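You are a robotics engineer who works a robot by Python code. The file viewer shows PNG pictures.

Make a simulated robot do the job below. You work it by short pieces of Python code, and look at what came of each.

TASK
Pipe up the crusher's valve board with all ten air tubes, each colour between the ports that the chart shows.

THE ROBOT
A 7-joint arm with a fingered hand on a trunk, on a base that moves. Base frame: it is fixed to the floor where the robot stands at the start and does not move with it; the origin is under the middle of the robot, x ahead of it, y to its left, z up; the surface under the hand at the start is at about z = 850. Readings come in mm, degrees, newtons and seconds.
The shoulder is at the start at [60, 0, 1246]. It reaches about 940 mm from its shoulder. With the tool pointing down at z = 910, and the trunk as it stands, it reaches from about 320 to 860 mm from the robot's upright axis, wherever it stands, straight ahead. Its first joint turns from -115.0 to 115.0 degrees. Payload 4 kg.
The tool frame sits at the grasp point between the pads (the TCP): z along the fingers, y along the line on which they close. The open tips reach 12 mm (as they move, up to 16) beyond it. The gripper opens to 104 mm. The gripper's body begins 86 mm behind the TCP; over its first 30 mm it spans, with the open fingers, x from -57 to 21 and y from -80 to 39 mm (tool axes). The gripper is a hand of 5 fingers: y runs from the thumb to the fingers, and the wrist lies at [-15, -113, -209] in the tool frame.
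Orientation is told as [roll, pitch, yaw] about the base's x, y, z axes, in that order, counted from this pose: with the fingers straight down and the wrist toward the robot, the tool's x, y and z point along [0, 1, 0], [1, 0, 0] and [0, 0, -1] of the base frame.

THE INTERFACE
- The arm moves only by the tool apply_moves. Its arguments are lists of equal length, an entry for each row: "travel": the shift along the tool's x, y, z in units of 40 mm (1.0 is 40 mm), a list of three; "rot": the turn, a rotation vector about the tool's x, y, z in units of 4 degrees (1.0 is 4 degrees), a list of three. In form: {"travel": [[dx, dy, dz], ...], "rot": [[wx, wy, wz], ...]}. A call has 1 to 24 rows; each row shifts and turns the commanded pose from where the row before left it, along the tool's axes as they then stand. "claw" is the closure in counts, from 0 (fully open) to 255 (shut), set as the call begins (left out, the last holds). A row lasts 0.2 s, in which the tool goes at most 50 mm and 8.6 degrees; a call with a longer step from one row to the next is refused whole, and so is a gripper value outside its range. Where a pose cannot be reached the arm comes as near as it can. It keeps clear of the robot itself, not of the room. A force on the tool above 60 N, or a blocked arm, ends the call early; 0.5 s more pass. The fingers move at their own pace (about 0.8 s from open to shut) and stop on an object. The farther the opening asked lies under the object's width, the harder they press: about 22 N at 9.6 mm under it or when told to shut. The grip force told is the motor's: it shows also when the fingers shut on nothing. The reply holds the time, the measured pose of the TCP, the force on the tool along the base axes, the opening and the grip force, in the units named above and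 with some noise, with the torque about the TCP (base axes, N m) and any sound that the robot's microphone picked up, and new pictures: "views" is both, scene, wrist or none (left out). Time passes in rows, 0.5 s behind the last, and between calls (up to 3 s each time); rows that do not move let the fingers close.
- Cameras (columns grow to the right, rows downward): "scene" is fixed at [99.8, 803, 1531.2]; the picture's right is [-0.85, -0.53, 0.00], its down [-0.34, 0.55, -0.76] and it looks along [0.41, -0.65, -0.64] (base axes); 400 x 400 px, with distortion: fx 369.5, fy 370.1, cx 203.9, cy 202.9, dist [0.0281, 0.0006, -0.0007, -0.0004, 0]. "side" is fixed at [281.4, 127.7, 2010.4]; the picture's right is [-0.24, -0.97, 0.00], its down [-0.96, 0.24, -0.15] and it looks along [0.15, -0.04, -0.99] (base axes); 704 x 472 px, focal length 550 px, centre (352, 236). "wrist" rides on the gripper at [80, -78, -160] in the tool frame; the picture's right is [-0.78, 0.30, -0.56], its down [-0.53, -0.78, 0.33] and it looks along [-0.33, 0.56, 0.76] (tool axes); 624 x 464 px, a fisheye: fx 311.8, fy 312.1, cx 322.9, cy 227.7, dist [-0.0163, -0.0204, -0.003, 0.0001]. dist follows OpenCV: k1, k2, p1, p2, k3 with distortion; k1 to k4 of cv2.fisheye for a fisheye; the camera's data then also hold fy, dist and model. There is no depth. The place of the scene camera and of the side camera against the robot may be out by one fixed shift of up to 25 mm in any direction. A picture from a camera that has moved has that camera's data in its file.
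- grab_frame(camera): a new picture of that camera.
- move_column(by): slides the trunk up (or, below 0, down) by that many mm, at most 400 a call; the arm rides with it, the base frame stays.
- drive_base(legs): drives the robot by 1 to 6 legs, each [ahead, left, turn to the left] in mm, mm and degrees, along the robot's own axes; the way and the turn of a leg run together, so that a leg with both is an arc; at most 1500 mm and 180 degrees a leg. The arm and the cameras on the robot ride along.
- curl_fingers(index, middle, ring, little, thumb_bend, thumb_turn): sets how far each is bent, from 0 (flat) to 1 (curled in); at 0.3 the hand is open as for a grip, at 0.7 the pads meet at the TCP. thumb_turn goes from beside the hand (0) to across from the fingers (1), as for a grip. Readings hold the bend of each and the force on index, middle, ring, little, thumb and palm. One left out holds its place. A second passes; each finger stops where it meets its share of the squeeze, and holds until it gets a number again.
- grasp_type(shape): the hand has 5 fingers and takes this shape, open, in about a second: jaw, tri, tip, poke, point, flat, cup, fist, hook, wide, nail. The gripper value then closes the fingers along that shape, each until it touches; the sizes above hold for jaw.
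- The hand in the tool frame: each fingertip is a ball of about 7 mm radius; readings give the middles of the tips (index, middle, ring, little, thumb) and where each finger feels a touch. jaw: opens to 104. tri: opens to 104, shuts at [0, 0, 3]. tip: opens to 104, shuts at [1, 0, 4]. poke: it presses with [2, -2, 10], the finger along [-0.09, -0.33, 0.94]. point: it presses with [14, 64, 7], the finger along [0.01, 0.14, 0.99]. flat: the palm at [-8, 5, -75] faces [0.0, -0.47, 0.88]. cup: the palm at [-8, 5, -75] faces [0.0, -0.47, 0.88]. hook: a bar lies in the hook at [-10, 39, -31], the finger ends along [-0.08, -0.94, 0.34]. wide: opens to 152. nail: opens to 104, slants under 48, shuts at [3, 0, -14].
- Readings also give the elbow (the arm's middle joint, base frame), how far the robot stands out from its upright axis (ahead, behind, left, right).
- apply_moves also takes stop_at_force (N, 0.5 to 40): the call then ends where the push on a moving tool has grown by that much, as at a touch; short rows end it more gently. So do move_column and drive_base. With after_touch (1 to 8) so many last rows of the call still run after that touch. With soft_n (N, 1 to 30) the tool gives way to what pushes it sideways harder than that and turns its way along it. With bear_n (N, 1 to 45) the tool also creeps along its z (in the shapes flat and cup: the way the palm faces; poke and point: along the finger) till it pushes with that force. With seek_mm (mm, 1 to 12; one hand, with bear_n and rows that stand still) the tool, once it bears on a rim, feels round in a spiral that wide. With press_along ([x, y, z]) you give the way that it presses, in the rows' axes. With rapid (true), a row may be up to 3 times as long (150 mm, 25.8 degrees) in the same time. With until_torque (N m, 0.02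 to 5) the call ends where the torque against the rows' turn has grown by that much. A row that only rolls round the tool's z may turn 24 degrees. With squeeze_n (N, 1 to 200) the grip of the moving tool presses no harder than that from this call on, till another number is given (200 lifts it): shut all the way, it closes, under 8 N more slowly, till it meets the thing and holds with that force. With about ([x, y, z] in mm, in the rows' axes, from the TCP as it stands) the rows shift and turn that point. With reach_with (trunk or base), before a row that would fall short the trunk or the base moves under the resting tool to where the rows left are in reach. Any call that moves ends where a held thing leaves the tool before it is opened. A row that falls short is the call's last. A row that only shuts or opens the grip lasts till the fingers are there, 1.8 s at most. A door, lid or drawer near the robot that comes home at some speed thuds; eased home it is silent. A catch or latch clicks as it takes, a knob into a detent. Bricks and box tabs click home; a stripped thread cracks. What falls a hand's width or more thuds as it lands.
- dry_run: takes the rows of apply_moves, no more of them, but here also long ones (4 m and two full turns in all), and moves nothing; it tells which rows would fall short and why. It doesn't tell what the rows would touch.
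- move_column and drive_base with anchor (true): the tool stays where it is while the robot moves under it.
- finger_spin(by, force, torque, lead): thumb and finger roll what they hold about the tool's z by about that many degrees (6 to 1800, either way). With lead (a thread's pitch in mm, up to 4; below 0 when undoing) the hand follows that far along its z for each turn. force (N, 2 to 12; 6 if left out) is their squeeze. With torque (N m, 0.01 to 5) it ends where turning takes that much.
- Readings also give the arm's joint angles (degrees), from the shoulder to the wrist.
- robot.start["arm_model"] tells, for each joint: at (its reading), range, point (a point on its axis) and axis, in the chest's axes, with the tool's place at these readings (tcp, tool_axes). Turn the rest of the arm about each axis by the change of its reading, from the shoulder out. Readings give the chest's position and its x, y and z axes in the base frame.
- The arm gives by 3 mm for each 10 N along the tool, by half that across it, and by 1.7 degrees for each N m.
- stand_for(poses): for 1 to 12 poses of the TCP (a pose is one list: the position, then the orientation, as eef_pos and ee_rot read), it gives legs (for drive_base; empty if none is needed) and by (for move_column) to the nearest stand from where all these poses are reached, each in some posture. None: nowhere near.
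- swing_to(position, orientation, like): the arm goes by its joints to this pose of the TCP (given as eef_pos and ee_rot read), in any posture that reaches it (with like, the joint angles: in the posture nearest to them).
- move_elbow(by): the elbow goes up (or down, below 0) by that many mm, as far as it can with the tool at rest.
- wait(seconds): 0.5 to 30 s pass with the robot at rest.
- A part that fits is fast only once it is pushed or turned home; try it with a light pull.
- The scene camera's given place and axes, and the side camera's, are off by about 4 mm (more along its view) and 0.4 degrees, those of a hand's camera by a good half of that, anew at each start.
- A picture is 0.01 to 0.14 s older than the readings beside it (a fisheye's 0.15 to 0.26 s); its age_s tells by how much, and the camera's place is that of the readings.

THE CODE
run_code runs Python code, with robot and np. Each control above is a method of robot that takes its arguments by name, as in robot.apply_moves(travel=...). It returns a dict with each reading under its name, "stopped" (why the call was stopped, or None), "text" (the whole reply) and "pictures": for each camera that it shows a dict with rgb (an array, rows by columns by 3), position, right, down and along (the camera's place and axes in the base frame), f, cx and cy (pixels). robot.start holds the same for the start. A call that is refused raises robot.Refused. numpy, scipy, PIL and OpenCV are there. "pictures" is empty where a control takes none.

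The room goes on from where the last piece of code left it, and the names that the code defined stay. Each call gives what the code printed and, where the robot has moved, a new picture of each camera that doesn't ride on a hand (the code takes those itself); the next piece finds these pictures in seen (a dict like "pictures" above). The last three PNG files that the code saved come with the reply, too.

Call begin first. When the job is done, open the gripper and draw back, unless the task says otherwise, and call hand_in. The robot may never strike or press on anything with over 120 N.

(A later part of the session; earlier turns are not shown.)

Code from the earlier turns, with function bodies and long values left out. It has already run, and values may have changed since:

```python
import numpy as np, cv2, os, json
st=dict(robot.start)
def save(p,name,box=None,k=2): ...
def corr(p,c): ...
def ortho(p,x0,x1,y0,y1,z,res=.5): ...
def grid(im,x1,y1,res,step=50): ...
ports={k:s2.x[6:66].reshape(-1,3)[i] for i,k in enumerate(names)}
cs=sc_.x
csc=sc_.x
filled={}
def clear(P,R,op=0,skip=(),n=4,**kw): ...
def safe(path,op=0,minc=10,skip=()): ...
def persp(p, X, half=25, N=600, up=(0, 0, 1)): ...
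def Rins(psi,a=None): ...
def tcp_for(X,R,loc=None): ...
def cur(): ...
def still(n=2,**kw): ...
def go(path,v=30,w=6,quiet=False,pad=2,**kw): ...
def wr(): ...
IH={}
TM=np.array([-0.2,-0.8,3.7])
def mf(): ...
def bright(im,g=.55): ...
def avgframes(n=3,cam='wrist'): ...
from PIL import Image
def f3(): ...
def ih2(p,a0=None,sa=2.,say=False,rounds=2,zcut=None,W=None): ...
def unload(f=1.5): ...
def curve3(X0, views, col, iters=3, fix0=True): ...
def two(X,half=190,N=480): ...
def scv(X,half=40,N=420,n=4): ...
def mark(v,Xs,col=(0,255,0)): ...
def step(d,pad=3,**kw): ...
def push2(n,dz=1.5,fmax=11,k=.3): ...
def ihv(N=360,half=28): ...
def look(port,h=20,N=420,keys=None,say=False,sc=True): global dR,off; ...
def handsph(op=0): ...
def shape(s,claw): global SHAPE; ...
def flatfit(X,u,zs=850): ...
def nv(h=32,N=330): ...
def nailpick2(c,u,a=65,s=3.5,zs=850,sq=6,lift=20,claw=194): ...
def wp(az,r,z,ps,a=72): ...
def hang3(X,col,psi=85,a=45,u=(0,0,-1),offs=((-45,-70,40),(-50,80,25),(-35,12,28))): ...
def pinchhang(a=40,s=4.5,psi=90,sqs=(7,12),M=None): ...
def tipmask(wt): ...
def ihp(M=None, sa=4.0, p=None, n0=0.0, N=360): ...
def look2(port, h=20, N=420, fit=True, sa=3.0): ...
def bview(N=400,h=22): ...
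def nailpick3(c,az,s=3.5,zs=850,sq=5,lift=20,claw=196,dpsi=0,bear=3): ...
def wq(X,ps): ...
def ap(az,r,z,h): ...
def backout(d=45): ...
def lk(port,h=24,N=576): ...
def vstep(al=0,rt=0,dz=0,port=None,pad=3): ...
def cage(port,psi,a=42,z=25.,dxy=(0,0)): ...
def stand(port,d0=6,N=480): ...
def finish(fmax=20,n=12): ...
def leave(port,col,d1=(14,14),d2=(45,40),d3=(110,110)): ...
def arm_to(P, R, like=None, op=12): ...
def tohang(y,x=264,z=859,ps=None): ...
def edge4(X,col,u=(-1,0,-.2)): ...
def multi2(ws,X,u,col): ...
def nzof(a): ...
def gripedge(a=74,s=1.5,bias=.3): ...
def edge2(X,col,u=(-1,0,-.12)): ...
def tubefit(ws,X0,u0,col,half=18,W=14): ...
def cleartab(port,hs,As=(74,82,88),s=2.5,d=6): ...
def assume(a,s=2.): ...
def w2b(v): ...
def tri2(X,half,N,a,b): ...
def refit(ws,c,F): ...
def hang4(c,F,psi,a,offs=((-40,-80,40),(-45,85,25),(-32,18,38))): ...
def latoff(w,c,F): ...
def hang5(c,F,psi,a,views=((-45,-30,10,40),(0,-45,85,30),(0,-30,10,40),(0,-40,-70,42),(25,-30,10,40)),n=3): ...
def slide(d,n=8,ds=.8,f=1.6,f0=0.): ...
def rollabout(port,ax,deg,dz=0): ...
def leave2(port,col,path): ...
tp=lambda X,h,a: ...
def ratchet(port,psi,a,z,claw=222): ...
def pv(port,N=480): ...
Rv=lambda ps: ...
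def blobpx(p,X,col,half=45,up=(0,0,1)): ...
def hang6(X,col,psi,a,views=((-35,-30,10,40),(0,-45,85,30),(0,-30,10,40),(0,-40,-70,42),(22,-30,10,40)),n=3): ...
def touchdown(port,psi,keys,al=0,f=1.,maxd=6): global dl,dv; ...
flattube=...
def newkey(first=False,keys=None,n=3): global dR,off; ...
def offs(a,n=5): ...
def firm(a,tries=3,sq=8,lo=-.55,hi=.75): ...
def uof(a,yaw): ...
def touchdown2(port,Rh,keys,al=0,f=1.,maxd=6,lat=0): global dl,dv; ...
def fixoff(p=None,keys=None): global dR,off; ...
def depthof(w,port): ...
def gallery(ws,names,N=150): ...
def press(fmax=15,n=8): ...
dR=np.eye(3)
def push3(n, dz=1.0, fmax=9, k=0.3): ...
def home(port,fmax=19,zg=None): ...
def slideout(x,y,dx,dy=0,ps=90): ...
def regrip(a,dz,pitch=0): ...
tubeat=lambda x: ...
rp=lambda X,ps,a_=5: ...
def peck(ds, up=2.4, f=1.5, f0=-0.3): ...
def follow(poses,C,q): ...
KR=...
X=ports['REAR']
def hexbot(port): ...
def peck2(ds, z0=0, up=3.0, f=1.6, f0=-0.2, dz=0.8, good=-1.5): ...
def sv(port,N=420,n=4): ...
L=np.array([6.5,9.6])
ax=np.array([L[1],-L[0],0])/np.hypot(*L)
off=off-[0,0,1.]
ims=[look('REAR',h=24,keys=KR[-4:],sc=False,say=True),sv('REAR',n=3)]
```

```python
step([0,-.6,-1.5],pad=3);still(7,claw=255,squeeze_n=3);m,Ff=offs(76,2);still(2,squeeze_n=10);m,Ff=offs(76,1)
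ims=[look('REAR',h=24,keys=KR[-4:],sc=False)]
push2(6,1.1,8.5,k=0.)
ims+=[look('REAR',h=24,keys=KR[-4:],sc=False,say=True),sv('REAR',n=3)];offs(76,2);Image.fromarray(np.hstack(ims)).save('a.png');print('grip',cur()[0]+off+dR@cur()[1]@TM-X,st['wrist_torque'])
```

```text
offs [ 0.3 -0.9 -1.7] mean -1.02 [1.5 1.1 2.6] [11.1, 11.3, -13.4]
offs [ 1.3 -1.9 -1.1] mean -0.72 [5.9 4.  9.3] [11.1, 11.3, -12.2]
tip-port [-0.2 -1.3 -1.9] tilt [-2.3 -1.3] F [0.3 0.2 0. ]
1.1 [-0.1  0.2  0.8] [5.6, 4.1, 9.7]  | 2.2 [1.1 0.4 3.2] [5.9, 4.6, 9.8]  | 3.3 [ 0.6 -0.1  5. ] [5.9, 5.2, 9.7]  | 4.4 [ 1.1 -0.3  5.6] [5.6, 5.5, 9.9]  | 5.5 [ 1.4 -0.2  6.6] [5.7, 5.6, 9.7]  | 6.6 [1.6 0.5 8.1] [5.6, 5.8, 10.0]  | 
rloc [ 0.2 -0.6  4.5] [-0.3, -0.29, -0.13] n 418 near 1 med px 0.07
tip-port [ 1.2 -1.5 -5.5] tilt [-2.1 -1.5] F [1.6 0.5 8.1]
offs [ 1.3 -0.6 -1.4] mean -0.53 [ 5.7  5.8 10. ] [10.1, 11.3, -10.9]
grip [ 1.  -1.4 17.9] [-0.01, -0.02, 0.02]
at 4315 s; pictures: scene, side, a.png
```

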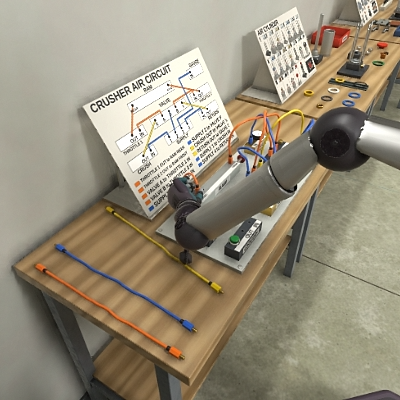

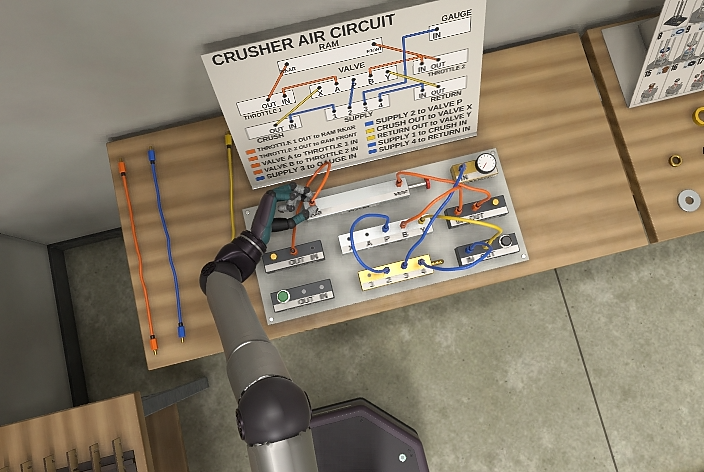

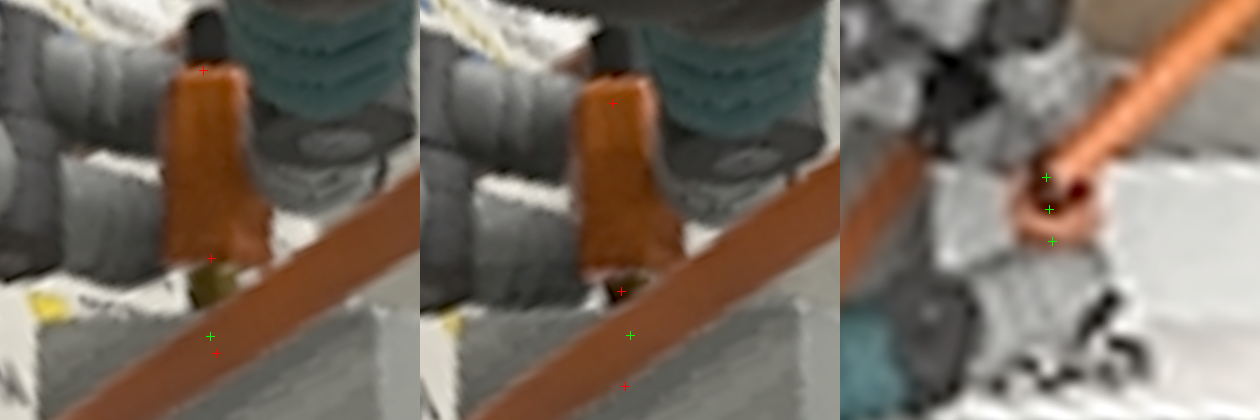

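```python
step([-.8,0,0],pad=1);push2(2,1.1,10.5,k=0.);unload();look('REAR',h=24,keys=KR[-4:],sc=False);KEYSET=KR[:3]
im=cage('REAR',2,46,24.5)
if im is not None: Image.fromarray(np.hstack([im,cv2.resize(sv('REAR'),(480,480))])).save('a.png')
```

```text
1.1 [2.5 0.4 8.2] [6.3, 5.6, 9.7]  | 2.2 [ 2.4  0.3 10.1] [7.6, 5.7, 9.6]  | 
unloaded [1.4 0.1 1.4]
tip-port [ 0.3 -1.  -5.1] tilt [-2.3 -1.3] F [1.4 0.1 1.4]
rloc [-1.8 -0.8  1.1] [-0.03, -0.13, -0.06] n 429 near 54 med px 0.13
REAR depth 5.6 lean [-1.3 -1.4] e 0.37 grip z 23.3 axis-grip [-0.3  0.1  0. ]
at 4324 s; pictures: scene, side, a.png
```

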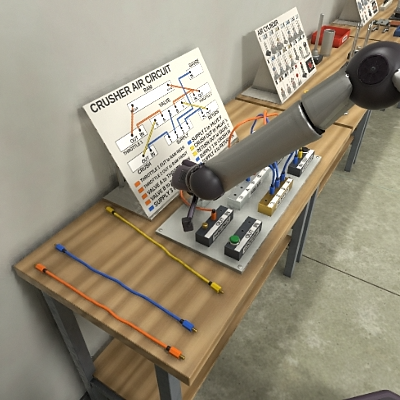

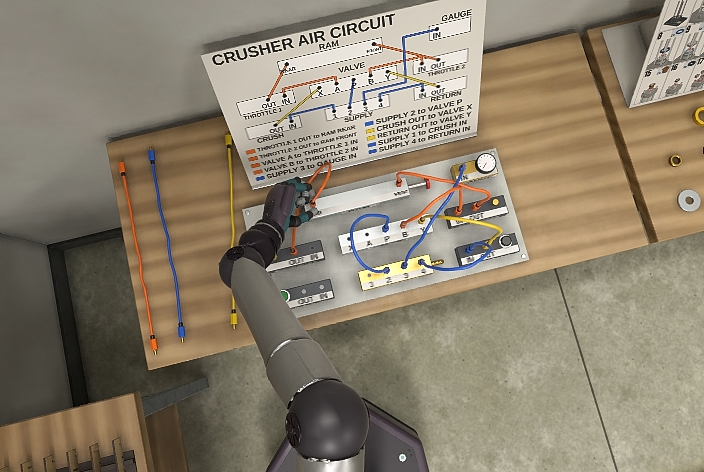

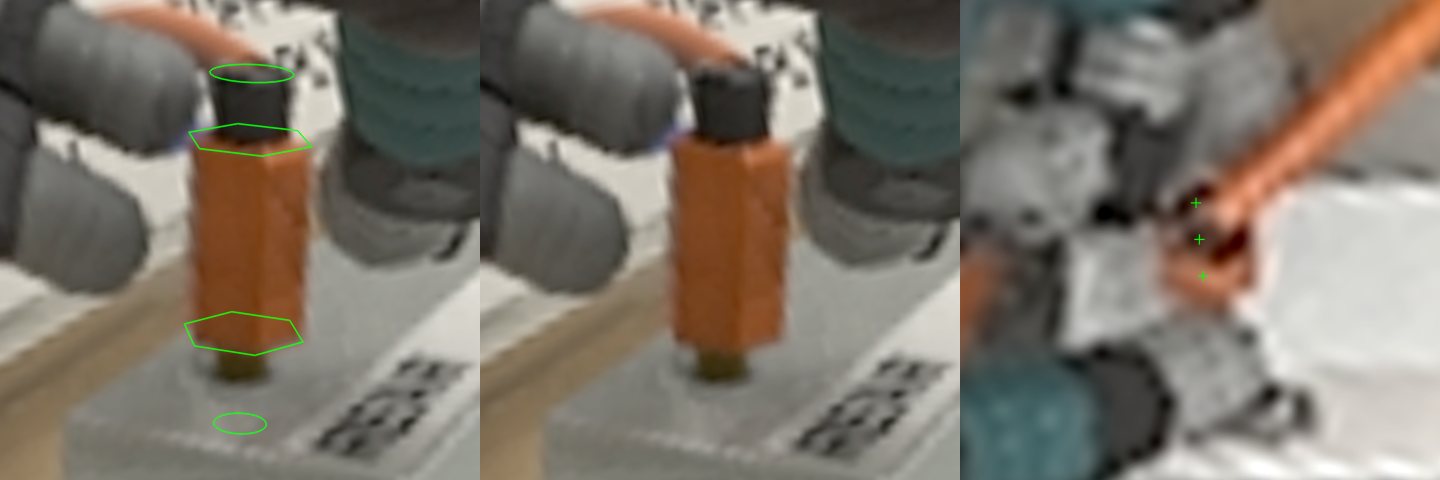

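```python
def drive(port,rounds=3,fmax=15):
    ims=[]
    for k in range(rounds):
        im=stand(port,d0=7);L=np.degrees(-IH['sF'][:2,2]);ims.append(im[:,:480]);ok=False
        if np.hypot(*L)>1.8:
            ax=np.array([L[1],-L[0],0])/np.hypot(*L);n=int(np.ceil(min(np.hypot(*L),7)/2.3))
            for i in range(n):
                ok=rollabout(port,ax,min(np.hypot(*L),7)/n)
                if ok: break
        ok=ok or push2(5,1.3,fmax+k*1.5,k=0.)
        if ok: push2(2,1.2,15,k=0.);break
    ims.append(stand(port,d0=10 if ok else 7)[:,:480]);return ok,np.hstack(ims)
r=home('REAR',fmax=12.5,zg=22.3)
if r:
    if r[0]: im=stand('REAR',d0=10)
    else: ok,im=drive('REAR');print(ok)
    Image.fromarray(im).save('a.png')
```

```text
bend [0.67, 0.68, 0.67] ff [3.9, 1.4, 4.5] tips [[8.7, 9.0, 5.2], [-8.6, 10.2, 3.4], [-0.3, -13.8, 3.1]] ['touch: [[8.8, 4.2, 6.8], [-6.1, 5.5, 2.3], -, -, [-0.3, -8.1, 3.4]]'] F [0.9, 1.9, -1.0]
rloc [-0.9 -0.1  1.1] [0.0, -0.25, -0.01] n 424 near 55 med px 0.13
REAR depth 4.6 lean [-5.3  2. ] e 0.25 grip z 22.8 axis-grip [-1.9  0.1  0. ]
[1.6 1.9 0.7] [] [10.2, 8.4, 15.7]
1.4 [1.6 2.5 1.5] [10.3, 8.5, 15.8]  | 2.8 [1.6 2.3 2.7] [10.1, 8.7, 16.4]  | 4.2 [0.9 2.4 5.7] [9.5, 9.8, 17.2]  | 5.6 [0.5 2.2 7.4] [9.7, 10.4, 17.3]  | 7.0 [1.2 2.5 9.4] [9.8, 10.6, 17.6]  | 8.4 [ 0.2  3.5 10.9] [10.2, 10.4, 18.2]  | 9.8 [-0.2  3.  13.1] [9.7, 10.7, 18.5]  | 
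rloc [0.3 1.5 7.5] [0.04, -0.38, 0.14] n 13 near 2 med px 0.21
REAR depth 6.2 lean [ 4.9 -2.7] e 0.33 grip z 19.3 axis-grip [-0.6 -2.6  0. ]
[ 0.   4.2 12.8] [] [10.9, 10.9, 17.9]
[ 0.5  3.7 11.8] [] [11.3, 11.1, 17.6]
[ 1.4  3.6 10.1] [] [11.1, 11.1, 17.0]
1.3 [ 1.3  4.6 11.5] [11.7, 11.1, 17.4]  | >> ['heard: snap']
2.6 [1.9 3.8 9.8] [13.3, 11.0, 16.8] ['heard: snap'] | 
1.2 [ 0.3  3.9 11.4] [15.0, 10.8, 17.9]  | 2.4 [ 1.1  4.  13.5] [17.4, 10.9, 17.7]  | 
rloc [-0.6  0.4  2.8] [-0.26, -0.22, -0.1] n 395 near 43 med px 0.14
REAR depth 9.8 lean [-1.   3.1] e 0.44 grip z 15.9 axis-grip [-0.6 -2.1  0. ]
True
at 4342 s; pictures: scene, side, a.png
```

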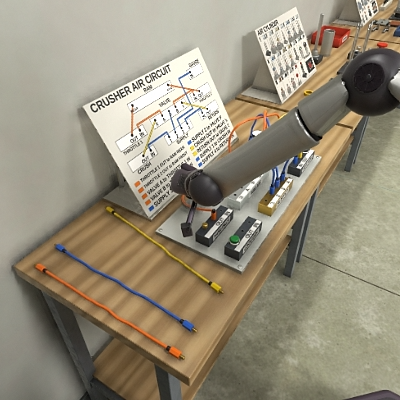

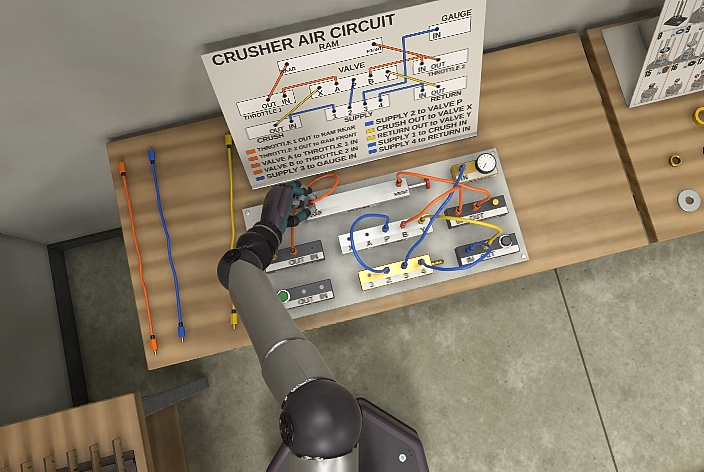

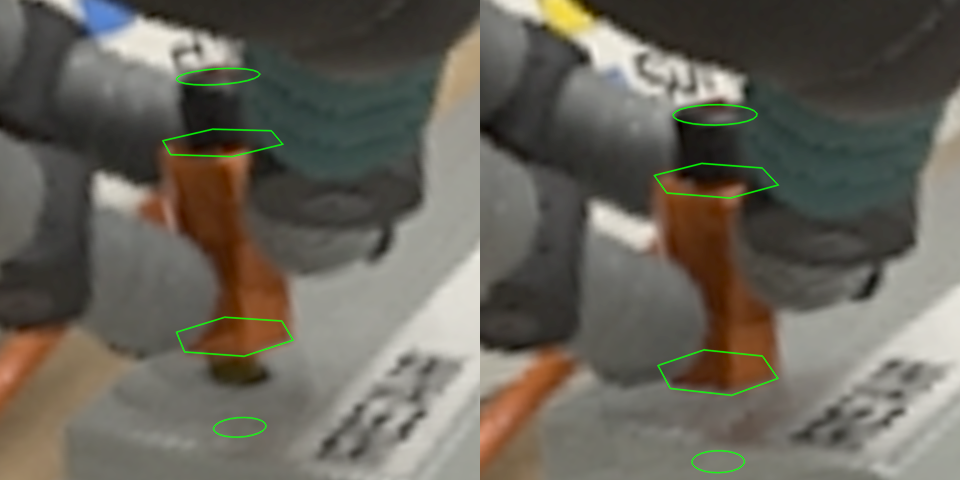

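```python
leave('REAR','o',d2=(40,35),d3=(80,110))
wa=wr();save(bright(wa['rgb'],.8),'a.png',k=1.4);print(st['joint angles'])
Image.fromarray(bright(two([540,170,900],130),.8)).save('b.png')
```

```text
pull [10.5, 5.7, 0.8, -0.2, -0.1, -0.4, -0.6, -2.1, -2.5, -2.8] []
[8.1, 67.3, 35.6, 67.0, 72.5, -60.1, -128.8]
at 4359 s; pictures: scene, side, a.png, b.png
```

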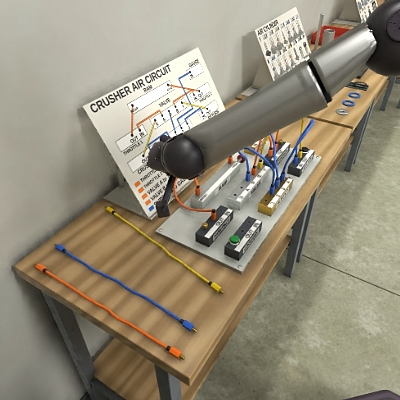

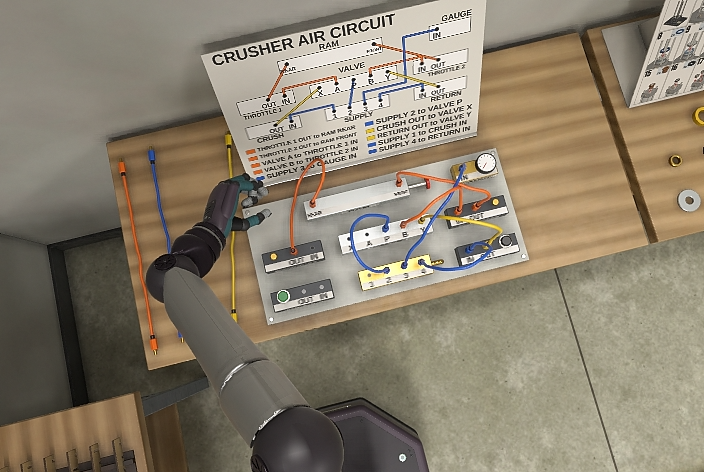

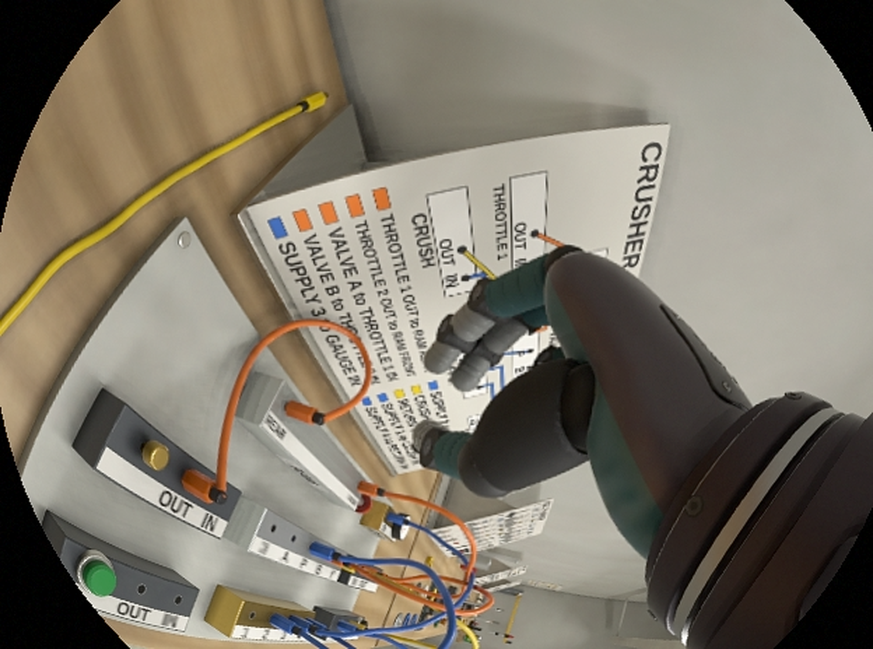

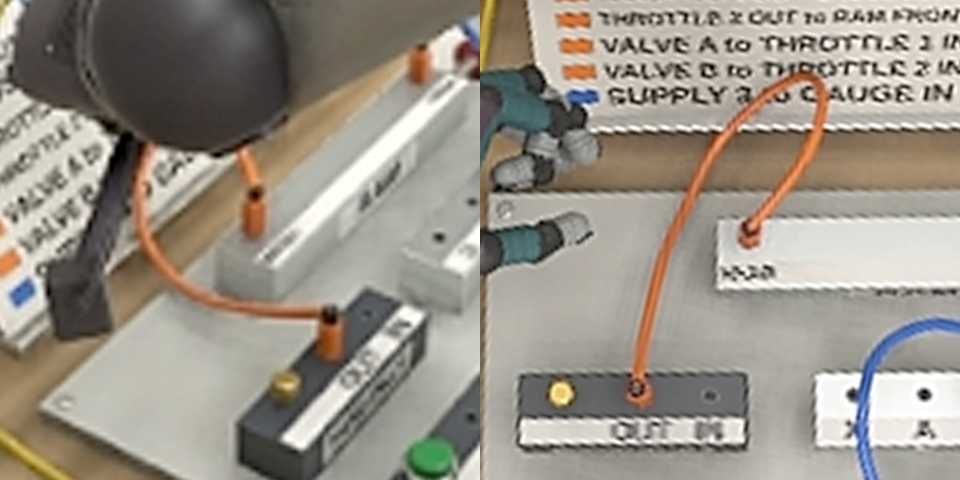

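```python
path=[tp([430,330,1060],130,35),tp([400,300,1040],175,20)]
if safe(path,op=10,minc=10): go(path,v=30,w=8,quiet=True);still(2)
wa=wr();s1=corr(avgframes(3,'scene'),csc);s2=corr(avgframes(3,'side'),cs)
C=[430,50,970];v1=persp(s1,C,130,520);v2=persp(s2,C,130,520,up=(1,0,0));v3=persp(wa,C,130,520)
Image.fromarray(bright(np.hstack([v1['rgb'],v2['rgb'],v3['rgb']]),.8)).save('a.png');print(st['joint angles'])
```

```text
[18.0, 43.8, 12.9, 91.4, 49.1, 40.6, -138.3]
at 4363 s; pictures: scene, side, a.png
```

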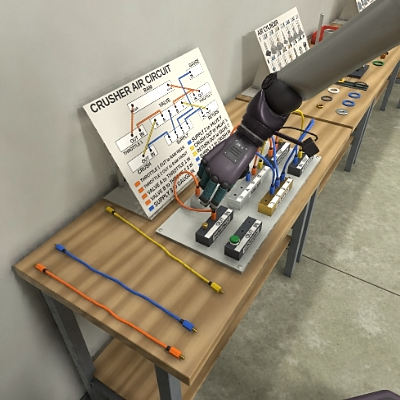

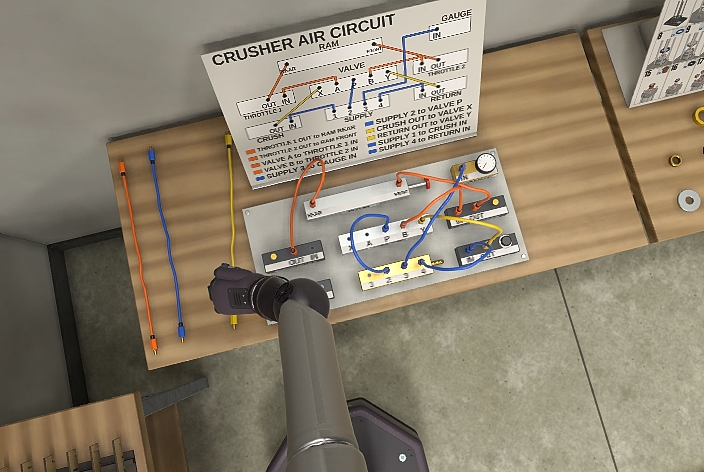

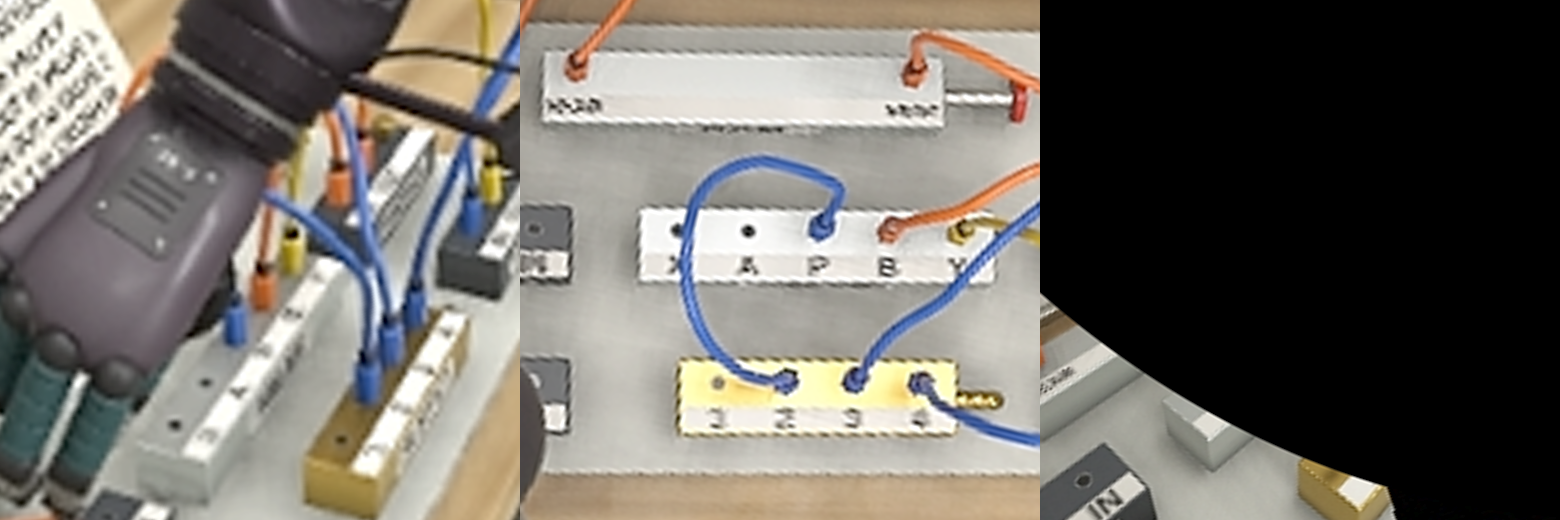

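```python
P,R=tp([290,200,1040],178,55);print(arm_to(P,R,like=[10,55,-10,105,-80,-80,-50]));still(2)
wa=wr();s1=corr(avgframes(3,'scene'),csc);s2=corr(avgframes(3,'side'),cs)
C=[430,50,970];v1=persp(s1,C,130,520);v2=persp(s2,C,130,520,up=(1,0,0));v3=persp(wa,C,130,520)
t=np.linspace(0,np.pi,25);a0=ports['S2']+[0,0,30];a1=ports['P']+[0,0,30]
X0=np.array([a0+(a1-a0)*(1-np.cos(k))/2+np.array([20*np.sin(k)-15*np.sin(2*k),62*np.sin(k)**2,115*np.sin(k)**.8 if k<3.14 else 0]) for k in t])
Xc=curve3(X0,[s1,s2,wa],'b');print(Xc[::2].round())
Image.fromarray(bright(np.hstack([mark(v,Xc,(255,0,0)) for v in (v1,v2,v3)]),.8)).save('a.png')
```

```text
q [40.0, 40.0, 8.0, 123.0, -85.0, -55.0, -48.0]
True
[[ 374.   41.  922.]
 [ 367.   48.  966.]
 [ 369.   55.  994.]
 [ 374.   77. 1010.]
 [ 388.   91. 1029.]
 [ 408.   98. 1043.]
 [ 429.   99. 1048.]
 [ 449.   93. 1038.]
 [ 465.   81. 1023.]
 [ 473.   60. 1007.]
 [ 473.   41.  984.]
 [ 468.   21.  964.]
 [ 459.   22.  934.]]
at 4367 s; pictures: scene, side, a.png
```

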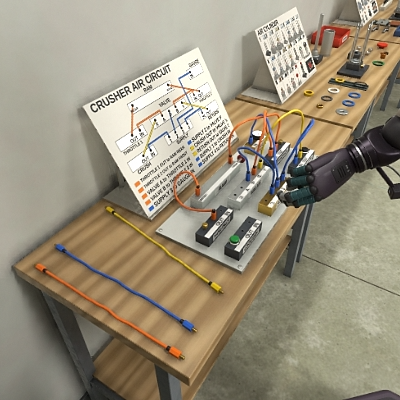

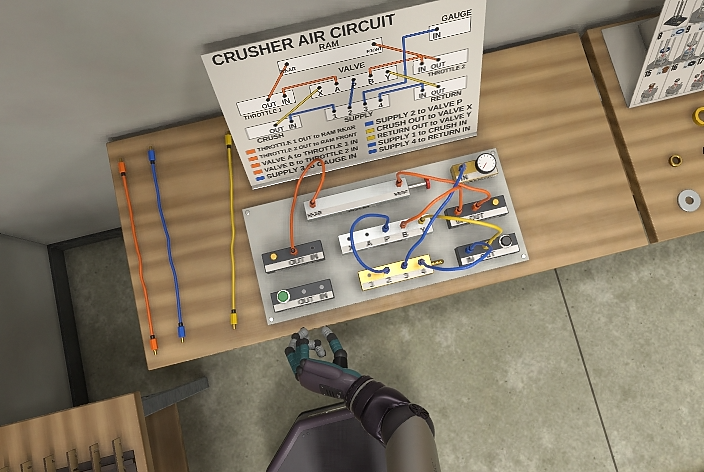

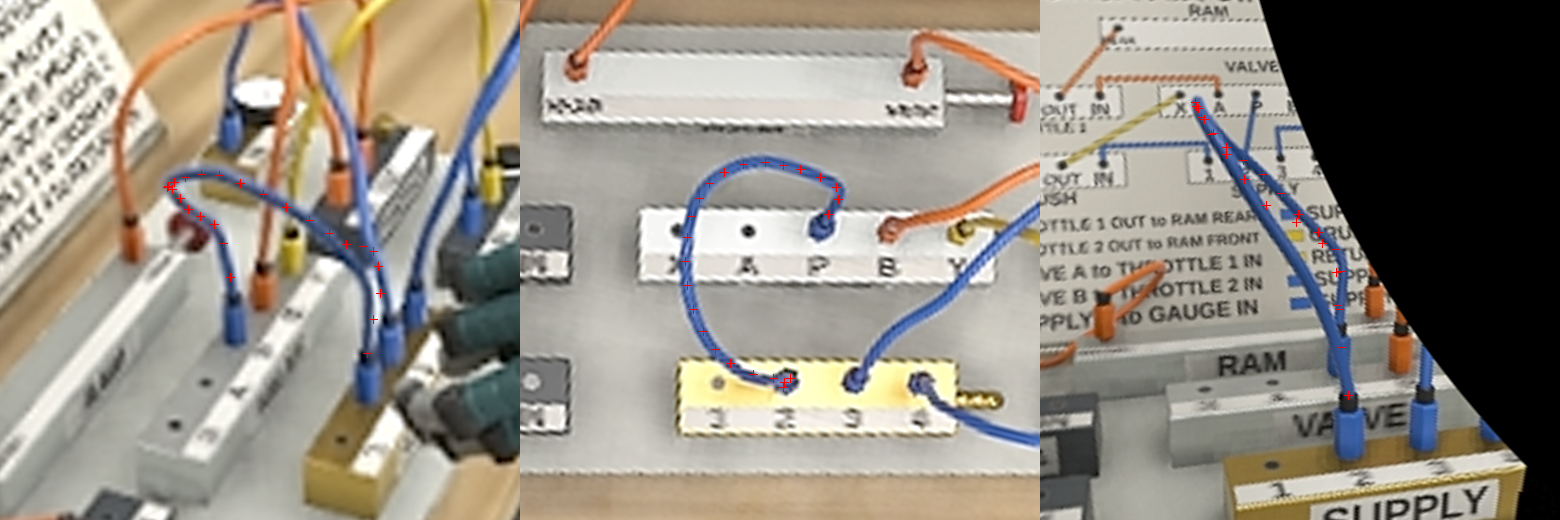

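```python
Xc[1]=[371,42,945];Xc[2]=[368,46,962];Xc[3]=[367,53,980];Xc[4]=[368,61,995];Xc[5]=[371,70,1006]
ARCH={'S2P':np.vstack([Xc,(Xc[1:]+Xc[:-1])/2])}
def tubeclear(P,R,op=0):
    S,lab=handsph(op);W=np.array(P)+S[:,:3]@R.T;best=(1e9,'','')
    for k,Q in ARCH.items():
        d=np.linalg.norm(W[:,None]-Q[None],axis=2).min(1)-S[:,3]-3.2;i=d.argmin()
        if d[i]<best[0]: best=(d[i],str(lab[i]),k)
    return best
def tab2(port,hs,a,z,op=0):
    o=[]
    for h in hs:
        P,R=tp(ports[port]+[0,0,z],h,a);c=clear(P,R,op=op,n=1,skip=(port,))[0];t=tubeclear(P,R,op);o.append('%d: %.0f %s/%s, %.0f %s'%(h,c[0],c[1][:3],c[2][:6],t[0],t[1][:3]))
    print(port,a,z,' | '.join(o))
tab2('T1IN',[178,183,188,193],75,18);tab2('T1IN',[180,190,200],46,22,6)
filled['T1IN']='o'
tab2('A',[130,140,150,160,170],74,18);tab2('A',[130,140,150,160,170],74,50);tab2('A',[110,130,150,170],46,22,6)
filled['A']='o';tab2('COUT',[160,170,180,190,200],76,18);tab2('COUT',[170,180,190],46,22,6)
filled['COUT']='y';tab2('X',[155,160,165,170,175,180],74,18);tab2('X',[140,150,160,170,180],46,22,6)
filled['X']='y';tab2('S1',[130,145,160,175,190],76,18);tab2('S1',[130,145,160,175],46,22,6);tab2('CIN',[180,190,200,215],76,18);tab2('CIN',[180,190,200,215],46,22,6)
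for k in ('T1IN','A','COUT','X'): del filled[k]
```

```text
T1IN 75 18 178: 0 mid/P_T1OU, 43 wri | 183: 2 mid/P_T1OU, 31 wri | 188: 3 ind/t1, 19 wri | 193: 2 cam/table, 6 wri
T1IN 46 22 180: -5 mid/P_T1OU, -6 wri | 190: -2 mid/P_T1OU, -26 wri | 200: 2 mid/P_T1OU, -34 wri
A 74 18 130: 2 ind/valve, 32 thu | 140: 2 ind/valve, 22 thu | 150: 2 ind/valve, 12 thu | 160: -2 thu/P_S2, 1 thu | 170: -15 thu/P_S2, -10 thu
A 74 50 130: 19 thu/P_P, 22 pal | 140: 17 thu/P_P, 12 pal | 150: 15 thu/P_S2, 3 pal | 160: 9 thu/P_S2, -5 pal | 170: 8 thu/P_S2, -12 thu
A 46 22 110: 8 ind/valve, -2 pal | 130: 8 ind/valve, -16 pal | 150: 8 ind/valve, -16 pal | 170: 8 ind/valve, -13 pal
COUT 76 18 160: -7 ind/btn1, 144 cur | 170: -7 ind/btn1, 139 cur | 180: -6 ind/btn1, 123 wri | 190: -1 ind/btn1, 100 wri | 200: 3 ind/btn1, 76 wri
COUT 46 22 170: 2 ind/btn1, 98 wri | 180: 3 ind/btn1, 80 wri | 190: 4 ind/btn1, 62 wri
X 74 18 155: 3 ind/valve, 38 pal | 160: 3 ind/valve, 30 pal | 165: 3 ind/valve, 23 pal | 170: 3 ind/valve, 16 pal | 175: 3 ind/valve, 9 pal | 180: 3 ind/valve, 2 pal
X 46 22 140: 9 ind/valve, 2 pal | 150: 9 ind/valve, -9 pal | 160: 9 ind/valve, -15 pal | 170: 9 ind/valve, -15 pal | 180: 6 thu/P_A, -15 pal
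S1 76 18 130: 3 ind/supply, 22 thu | 145: 3 ind/supply, 20 thu | 160: 3 ind/supply, 18 thu | 175: 3 ind/supply, 15 thu | 190: 3 ind/supply, 10 thu
S1 46 22 130: 9 ind/supply, 14 cur | 145: 9 ind/supply, 13 cur | 160: 9 ind/supply, 11 cur | 175: 6 thu/P_S2, 8 cur
CIN 76 18 180: 1 mid/P_COUT, 101 thu | 190: 3 ind/crush, 85 wri | 200: 3 ind/crush, 64 wri | 215: 3 ind/crush, 31 wri
CIN 46 22 180: -6 mid/P_COUT, 63 wri | 190: -2 mid/P_COUT, 47 wri | 200: 2 mid/P_COUT, 29 wri | 215: 6 mid/P_COUT, 4 wri
at 4367 s; pictures: none, as the robot has not moved
```

```python
R=Rv(90);path=[tp([330,400,1000],180,25),(np.array([380,535,930.]),R)]
if safe(path,op=10): go(path,v=35,w=8,quiet=True);still(4,claw=248);w=wr();print(st['joint angles'])
print([ (x,np.round(flattube(w,x,537,'o'),1).tolist()) for x in (370,385,400,412)])
Image.fromarray(bright(grid(ortho(w,300,480,460,580,853,.3),480,580,.3),.8)).save('a.png')
```

```text
[-17.0, 65.9, -2.4, 68.7, -125.5, -48.7, 67.4]
[(370, [537.7, 7.2]), (385, [537.4, 7.0]), (400, [536.9, 7.2]), (412, [536.6, 7.8])]
at 4371 s; pictures: scene, side, a.png
```

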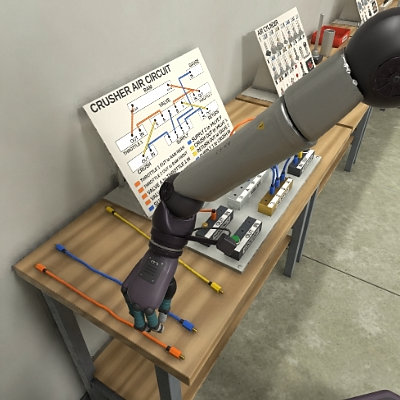

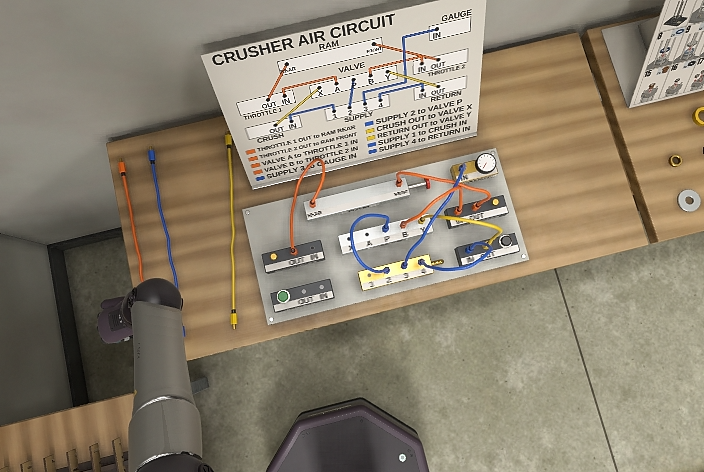

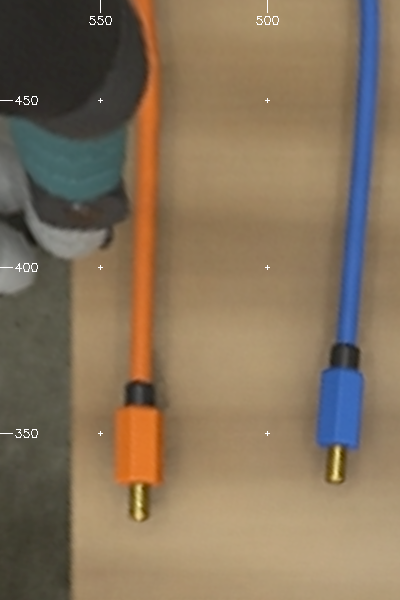

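```python
slideout(428,536.3,-92,-22,ps=90)
w=wr();Image.fromarray(np.hstack([bright(grid(ortho(w,220,400,450,570,853,.3),400,570,.3),.8)])).save('a.png')
Image.fromarray(bright(scv([290,515,850],70,420)['rgb'],.8)).save('b.png')
```

```text
t 4376.3 pos [428.7, 538.6, 862.8] rot [0.3, 0.0, 90.1] F [-0.6, -1.2, 1.4] T [0.01, 0.0, 0.01] w 1.6 ff [0.0, 0.0, 0.0, 0.0, 0.0, 0.0] stop stopped in row 8: the force on the tool changed by as much as was asked; the commanded pose now lies on the row's line, as far along as the tool got ["joints allow a turn about the tool's z of: [170.0, -30.0]", "stopped in row 8: the force on the tool changed by as much as was asked; the commanded pose now lies on the row's line, as far along as the tool got"]
touch at [428.7 538.6 862.8] [-0.6 -1.2  1.4]
end [336.2 517.3 862.7] [1.5 0.6 2.9]
at 4383 s; pictures: scene, side, a.png, b.png
```

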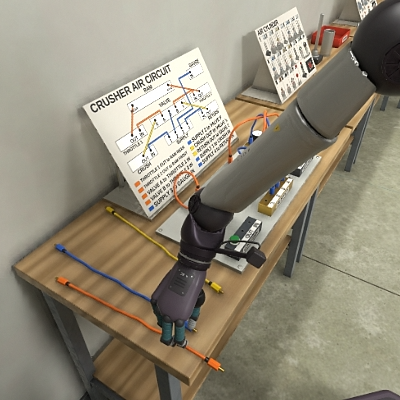

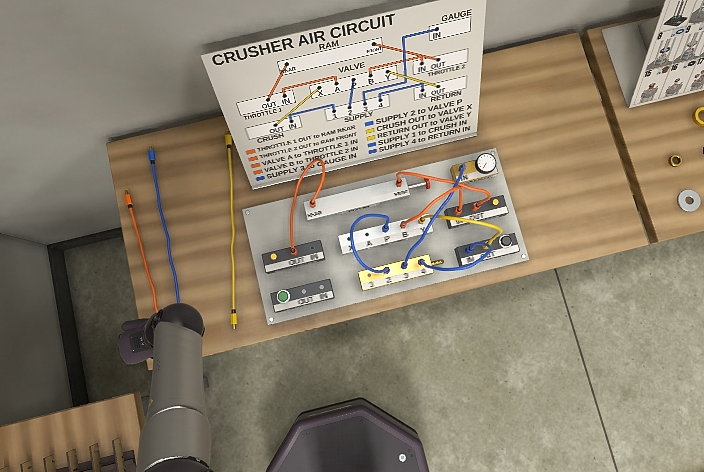

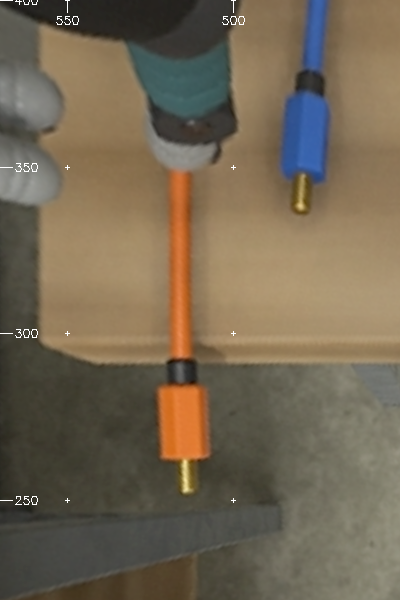

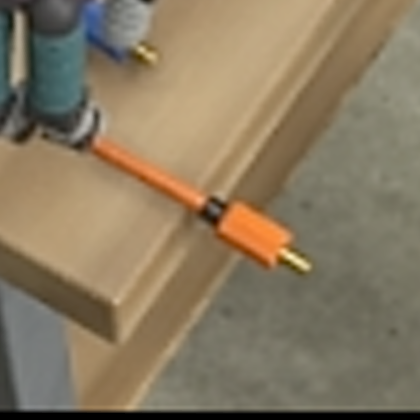

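```python
still(4,claw=250);R=Rins(90,12);path=[(tcp_for([260,514,880],R,TM),R),(tcp_for([260,514,866],R,TM),R),(tcp_for([262,514,845],R,TM),R),(tcp_for([270,514,833],R,TM),R)]
if safe(path,op=0,minc=2):
    go(path[:2],v=15,quiet=True);go(path[2:],v=5,quiet=True,stop_at_force=3);im1=bright(scv([290,515,850],70,420)['rgb'],.8)
    go([(tcp_for([250,514,850],R,TM),R),(tcp_for([245,514,900],R,TM),R)],v=10,quiet=True);still(3,claw=205)
    Image.fromarray(np.hstack([im1,bright(scv([290,515,850],70,420)['rgb'],.8),bright(persp(wr(),[280,514,840],60,420)['rgb'],.8)])).save('a.png')
```

```text
at 4393 s; pictures: scene, side, a.png
```

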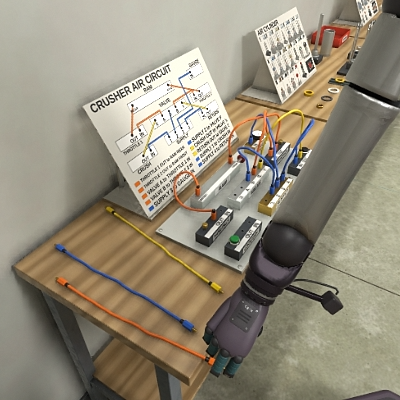

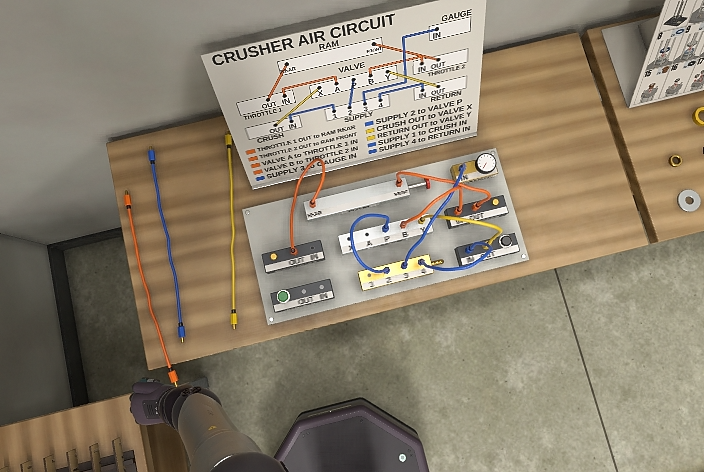

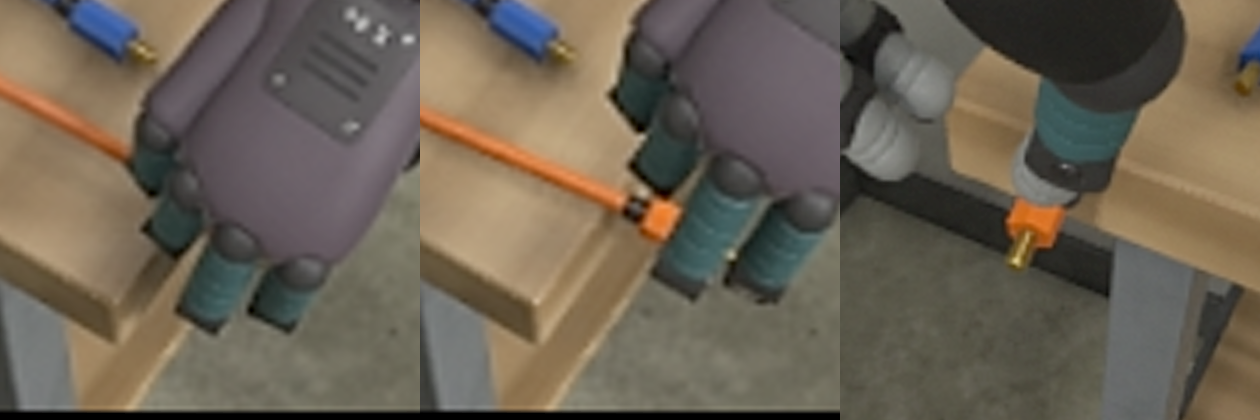

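```python
ims=edge2([273,514,851],'o')
if ims is not None: print(IH['ec'],IH['eF'][:,2]*100);Image.fromarray(np.hstack(ims)).save('a.png')
```

```text
multi [274.8 514.1 849.9] u [-98.8 -10.8 -10.8] px [0.3 0.3] rolls [-3. -0.] e [0.17, 0.15]
refit [274.5 514.1 850.1] [-98.9 -10.7 -10.3] [0.18, 0.15]
z by the edge 850.7 roll 1
[274.5 514.1 850.1] [-98.9 -10.7 -10.3]
at 4399 s; pictures: scene, side, a.png
```

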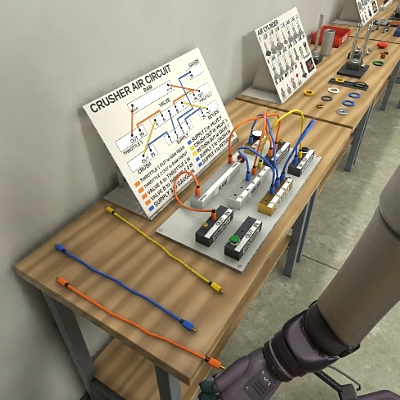

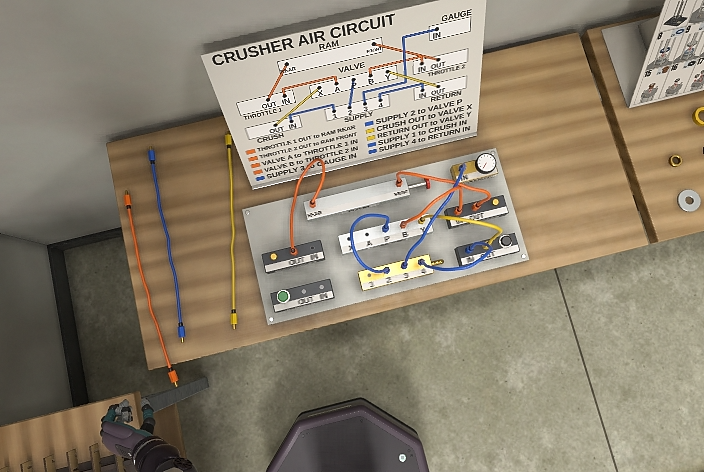

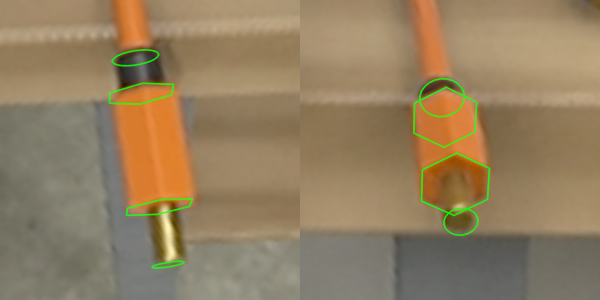

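```python
ims=gripedge(76,s=1.8,bias=0.)
if ims is not None:
    m,Ff=offs(76);Image.fromarray(np.hstack(ims)).save('a.png');print(cur()[0]);f3()
```

```text
[(9.7, 'mid', 'table'), (14.8, 'thumb', 'table')] [ 8.1 -1.5 96.3]
a 75.5 yaw 0.1 s 3.0 c [ 2.6 -0.7  5. ] tip [23.7 -0.7 10.5] e 0.24
feel [ 1.  -1.5  0.2] [2.3 0.9 3.1] [10.0, 10.7, -14.3]
a 72.8 yaw -4.0 s 3.6 c [ 3.2 -0.3  5. ] tip [23.9 -1.8 11.4] e 0.26
offs [ 0.7 -1.3  0.3] mean 0.02 [2.3 0.9 3.1] [10.0, 10.7, -14.3]
[276.5 515.1 853.9]
bend [0.67, 0.67, 0.66] ff [2.4, 0.8, 3.1] tips [[9.1, 10.0, 4.1], [-8.1, 10.7, 3.4], [-0.1, -14.3, 2.6]] ['touch: [[8.2, 4.5, 4.2], [-6.8, 6.1, 2.7], -, -, [1.2, -8.4, 3.0]]'] F [-0.7, -0.1, -1.8]
at 4412 s; pictures: scene, side, a.png
```

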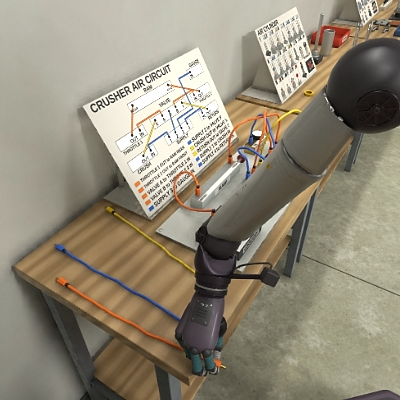

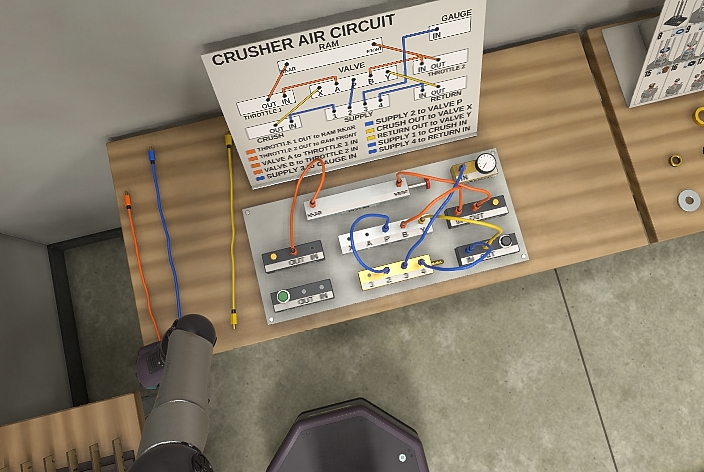

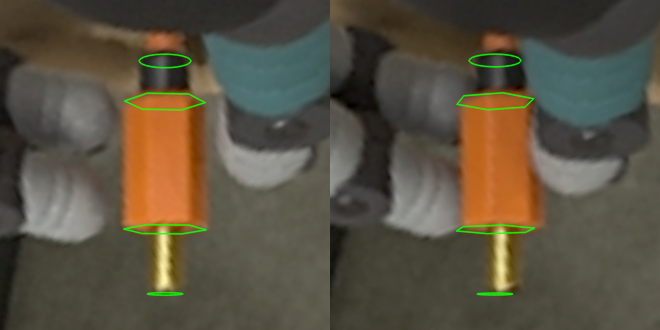

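```python
m,im=regrip(76,0.1);ims=[im]
if np.isfinite(m) and abs(m)<1.1:
    still(3,squeeze_n=7);m,Ff=offs(76,4);ih2(avgframes(2),76,3.);ims.append(ihv(330))
Image.fromarray(np.hstack(ims)).save('a.png');f3()
```

```text
[276.5 515.1 853.9] [274.8 515.  854.4]
offs [ 2.8 -1.6  0.9] mean 0.72 [1.1 2.  2.9] [11.7, 12.1, -12.6]
a 71.1 yaw 1.9 s 2.3 c [ 1.7 -0.6  5.3] tip [22.3  0.1 12.3] e 0.28
offs [ 3.1 -1.6  2.9] mean 1.84 [2.5 3.9 6.5] [12.2, 12.1, -10.8]
a 70.8 yaw 0.3 s 2.0 c [ 1.4 -0.2  5.1] tip [22.  -0.1 12.3] e 0.36
bend [0.67, 0.66, 0.68] ff [2.5, 3.9, 6.5] tips [[7.6, 12.2, 2.7], [-8.7, 12.1, 3.5], [-0.5, -10.8, 2.3]] ['touch: [[6.8, 6.4, 6.0], [-8.0, 7.0, 2.0], -, -, [-1.4, -6.5, 5.0]]'] F [0.3, 0.3, 0.4]
at 4422 s; pictures: scene, side, a.png
```

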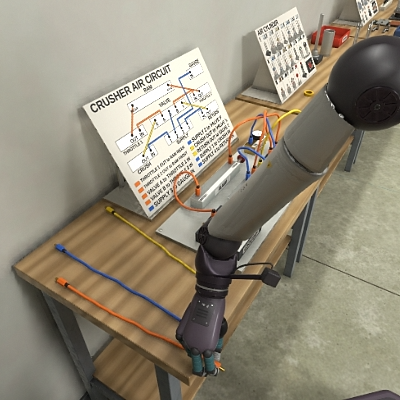

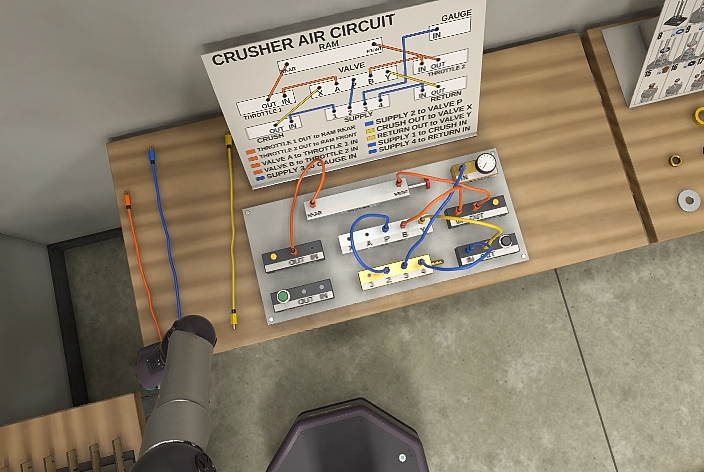

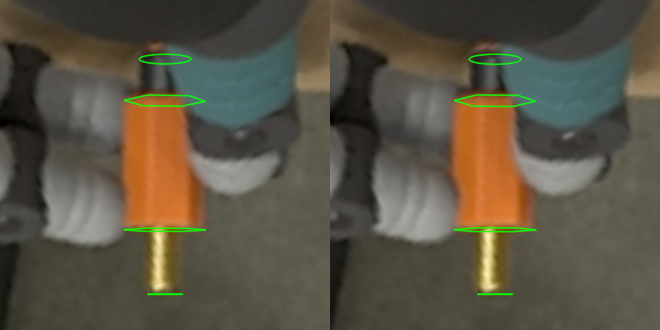

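```python
m,im=regrip(78,1.3,pitch=-4);ims=[im]
if np.isfinite(m) and abs(m)<1.3:
    still(3,squeeze_n=7);m,Ff=offs(76,4);ih2(avgframes(2),77,3.);ims.append(ihv(330))
Image.fromarray(np.hstack(ims)).save('a.png');f3()
```

```text
[274.8 515.  854.4] [274.8 516.4 853.2]
offs [ 0.6 -3.6 -1.2] mean -1.36 [1.7 1.3 3.1] [12.9, 12.4, -13.0]
a 75.6 yaw 0.8 s 0.9 c [0.5 0.6 4.7] tip [21.6  0.9 10.1] e 0.24
bend [0.65, 0.66, 0.66] ff [1.7, 1.3, 3.1] tips [[7.9, 12.9, 3.6], [-8.6, 12.4, 4.9], [-0.7, -13.0, 2.8]] ['touch: [[7.3, 7.2, 4.7], [-7.7, 7.2, 1.8], -, -, [-0.3, -6.9, 1.8]]'] F [-0.8, -0.7, 0.3]
at 4430 s; pictures: scene, side, a.png
```

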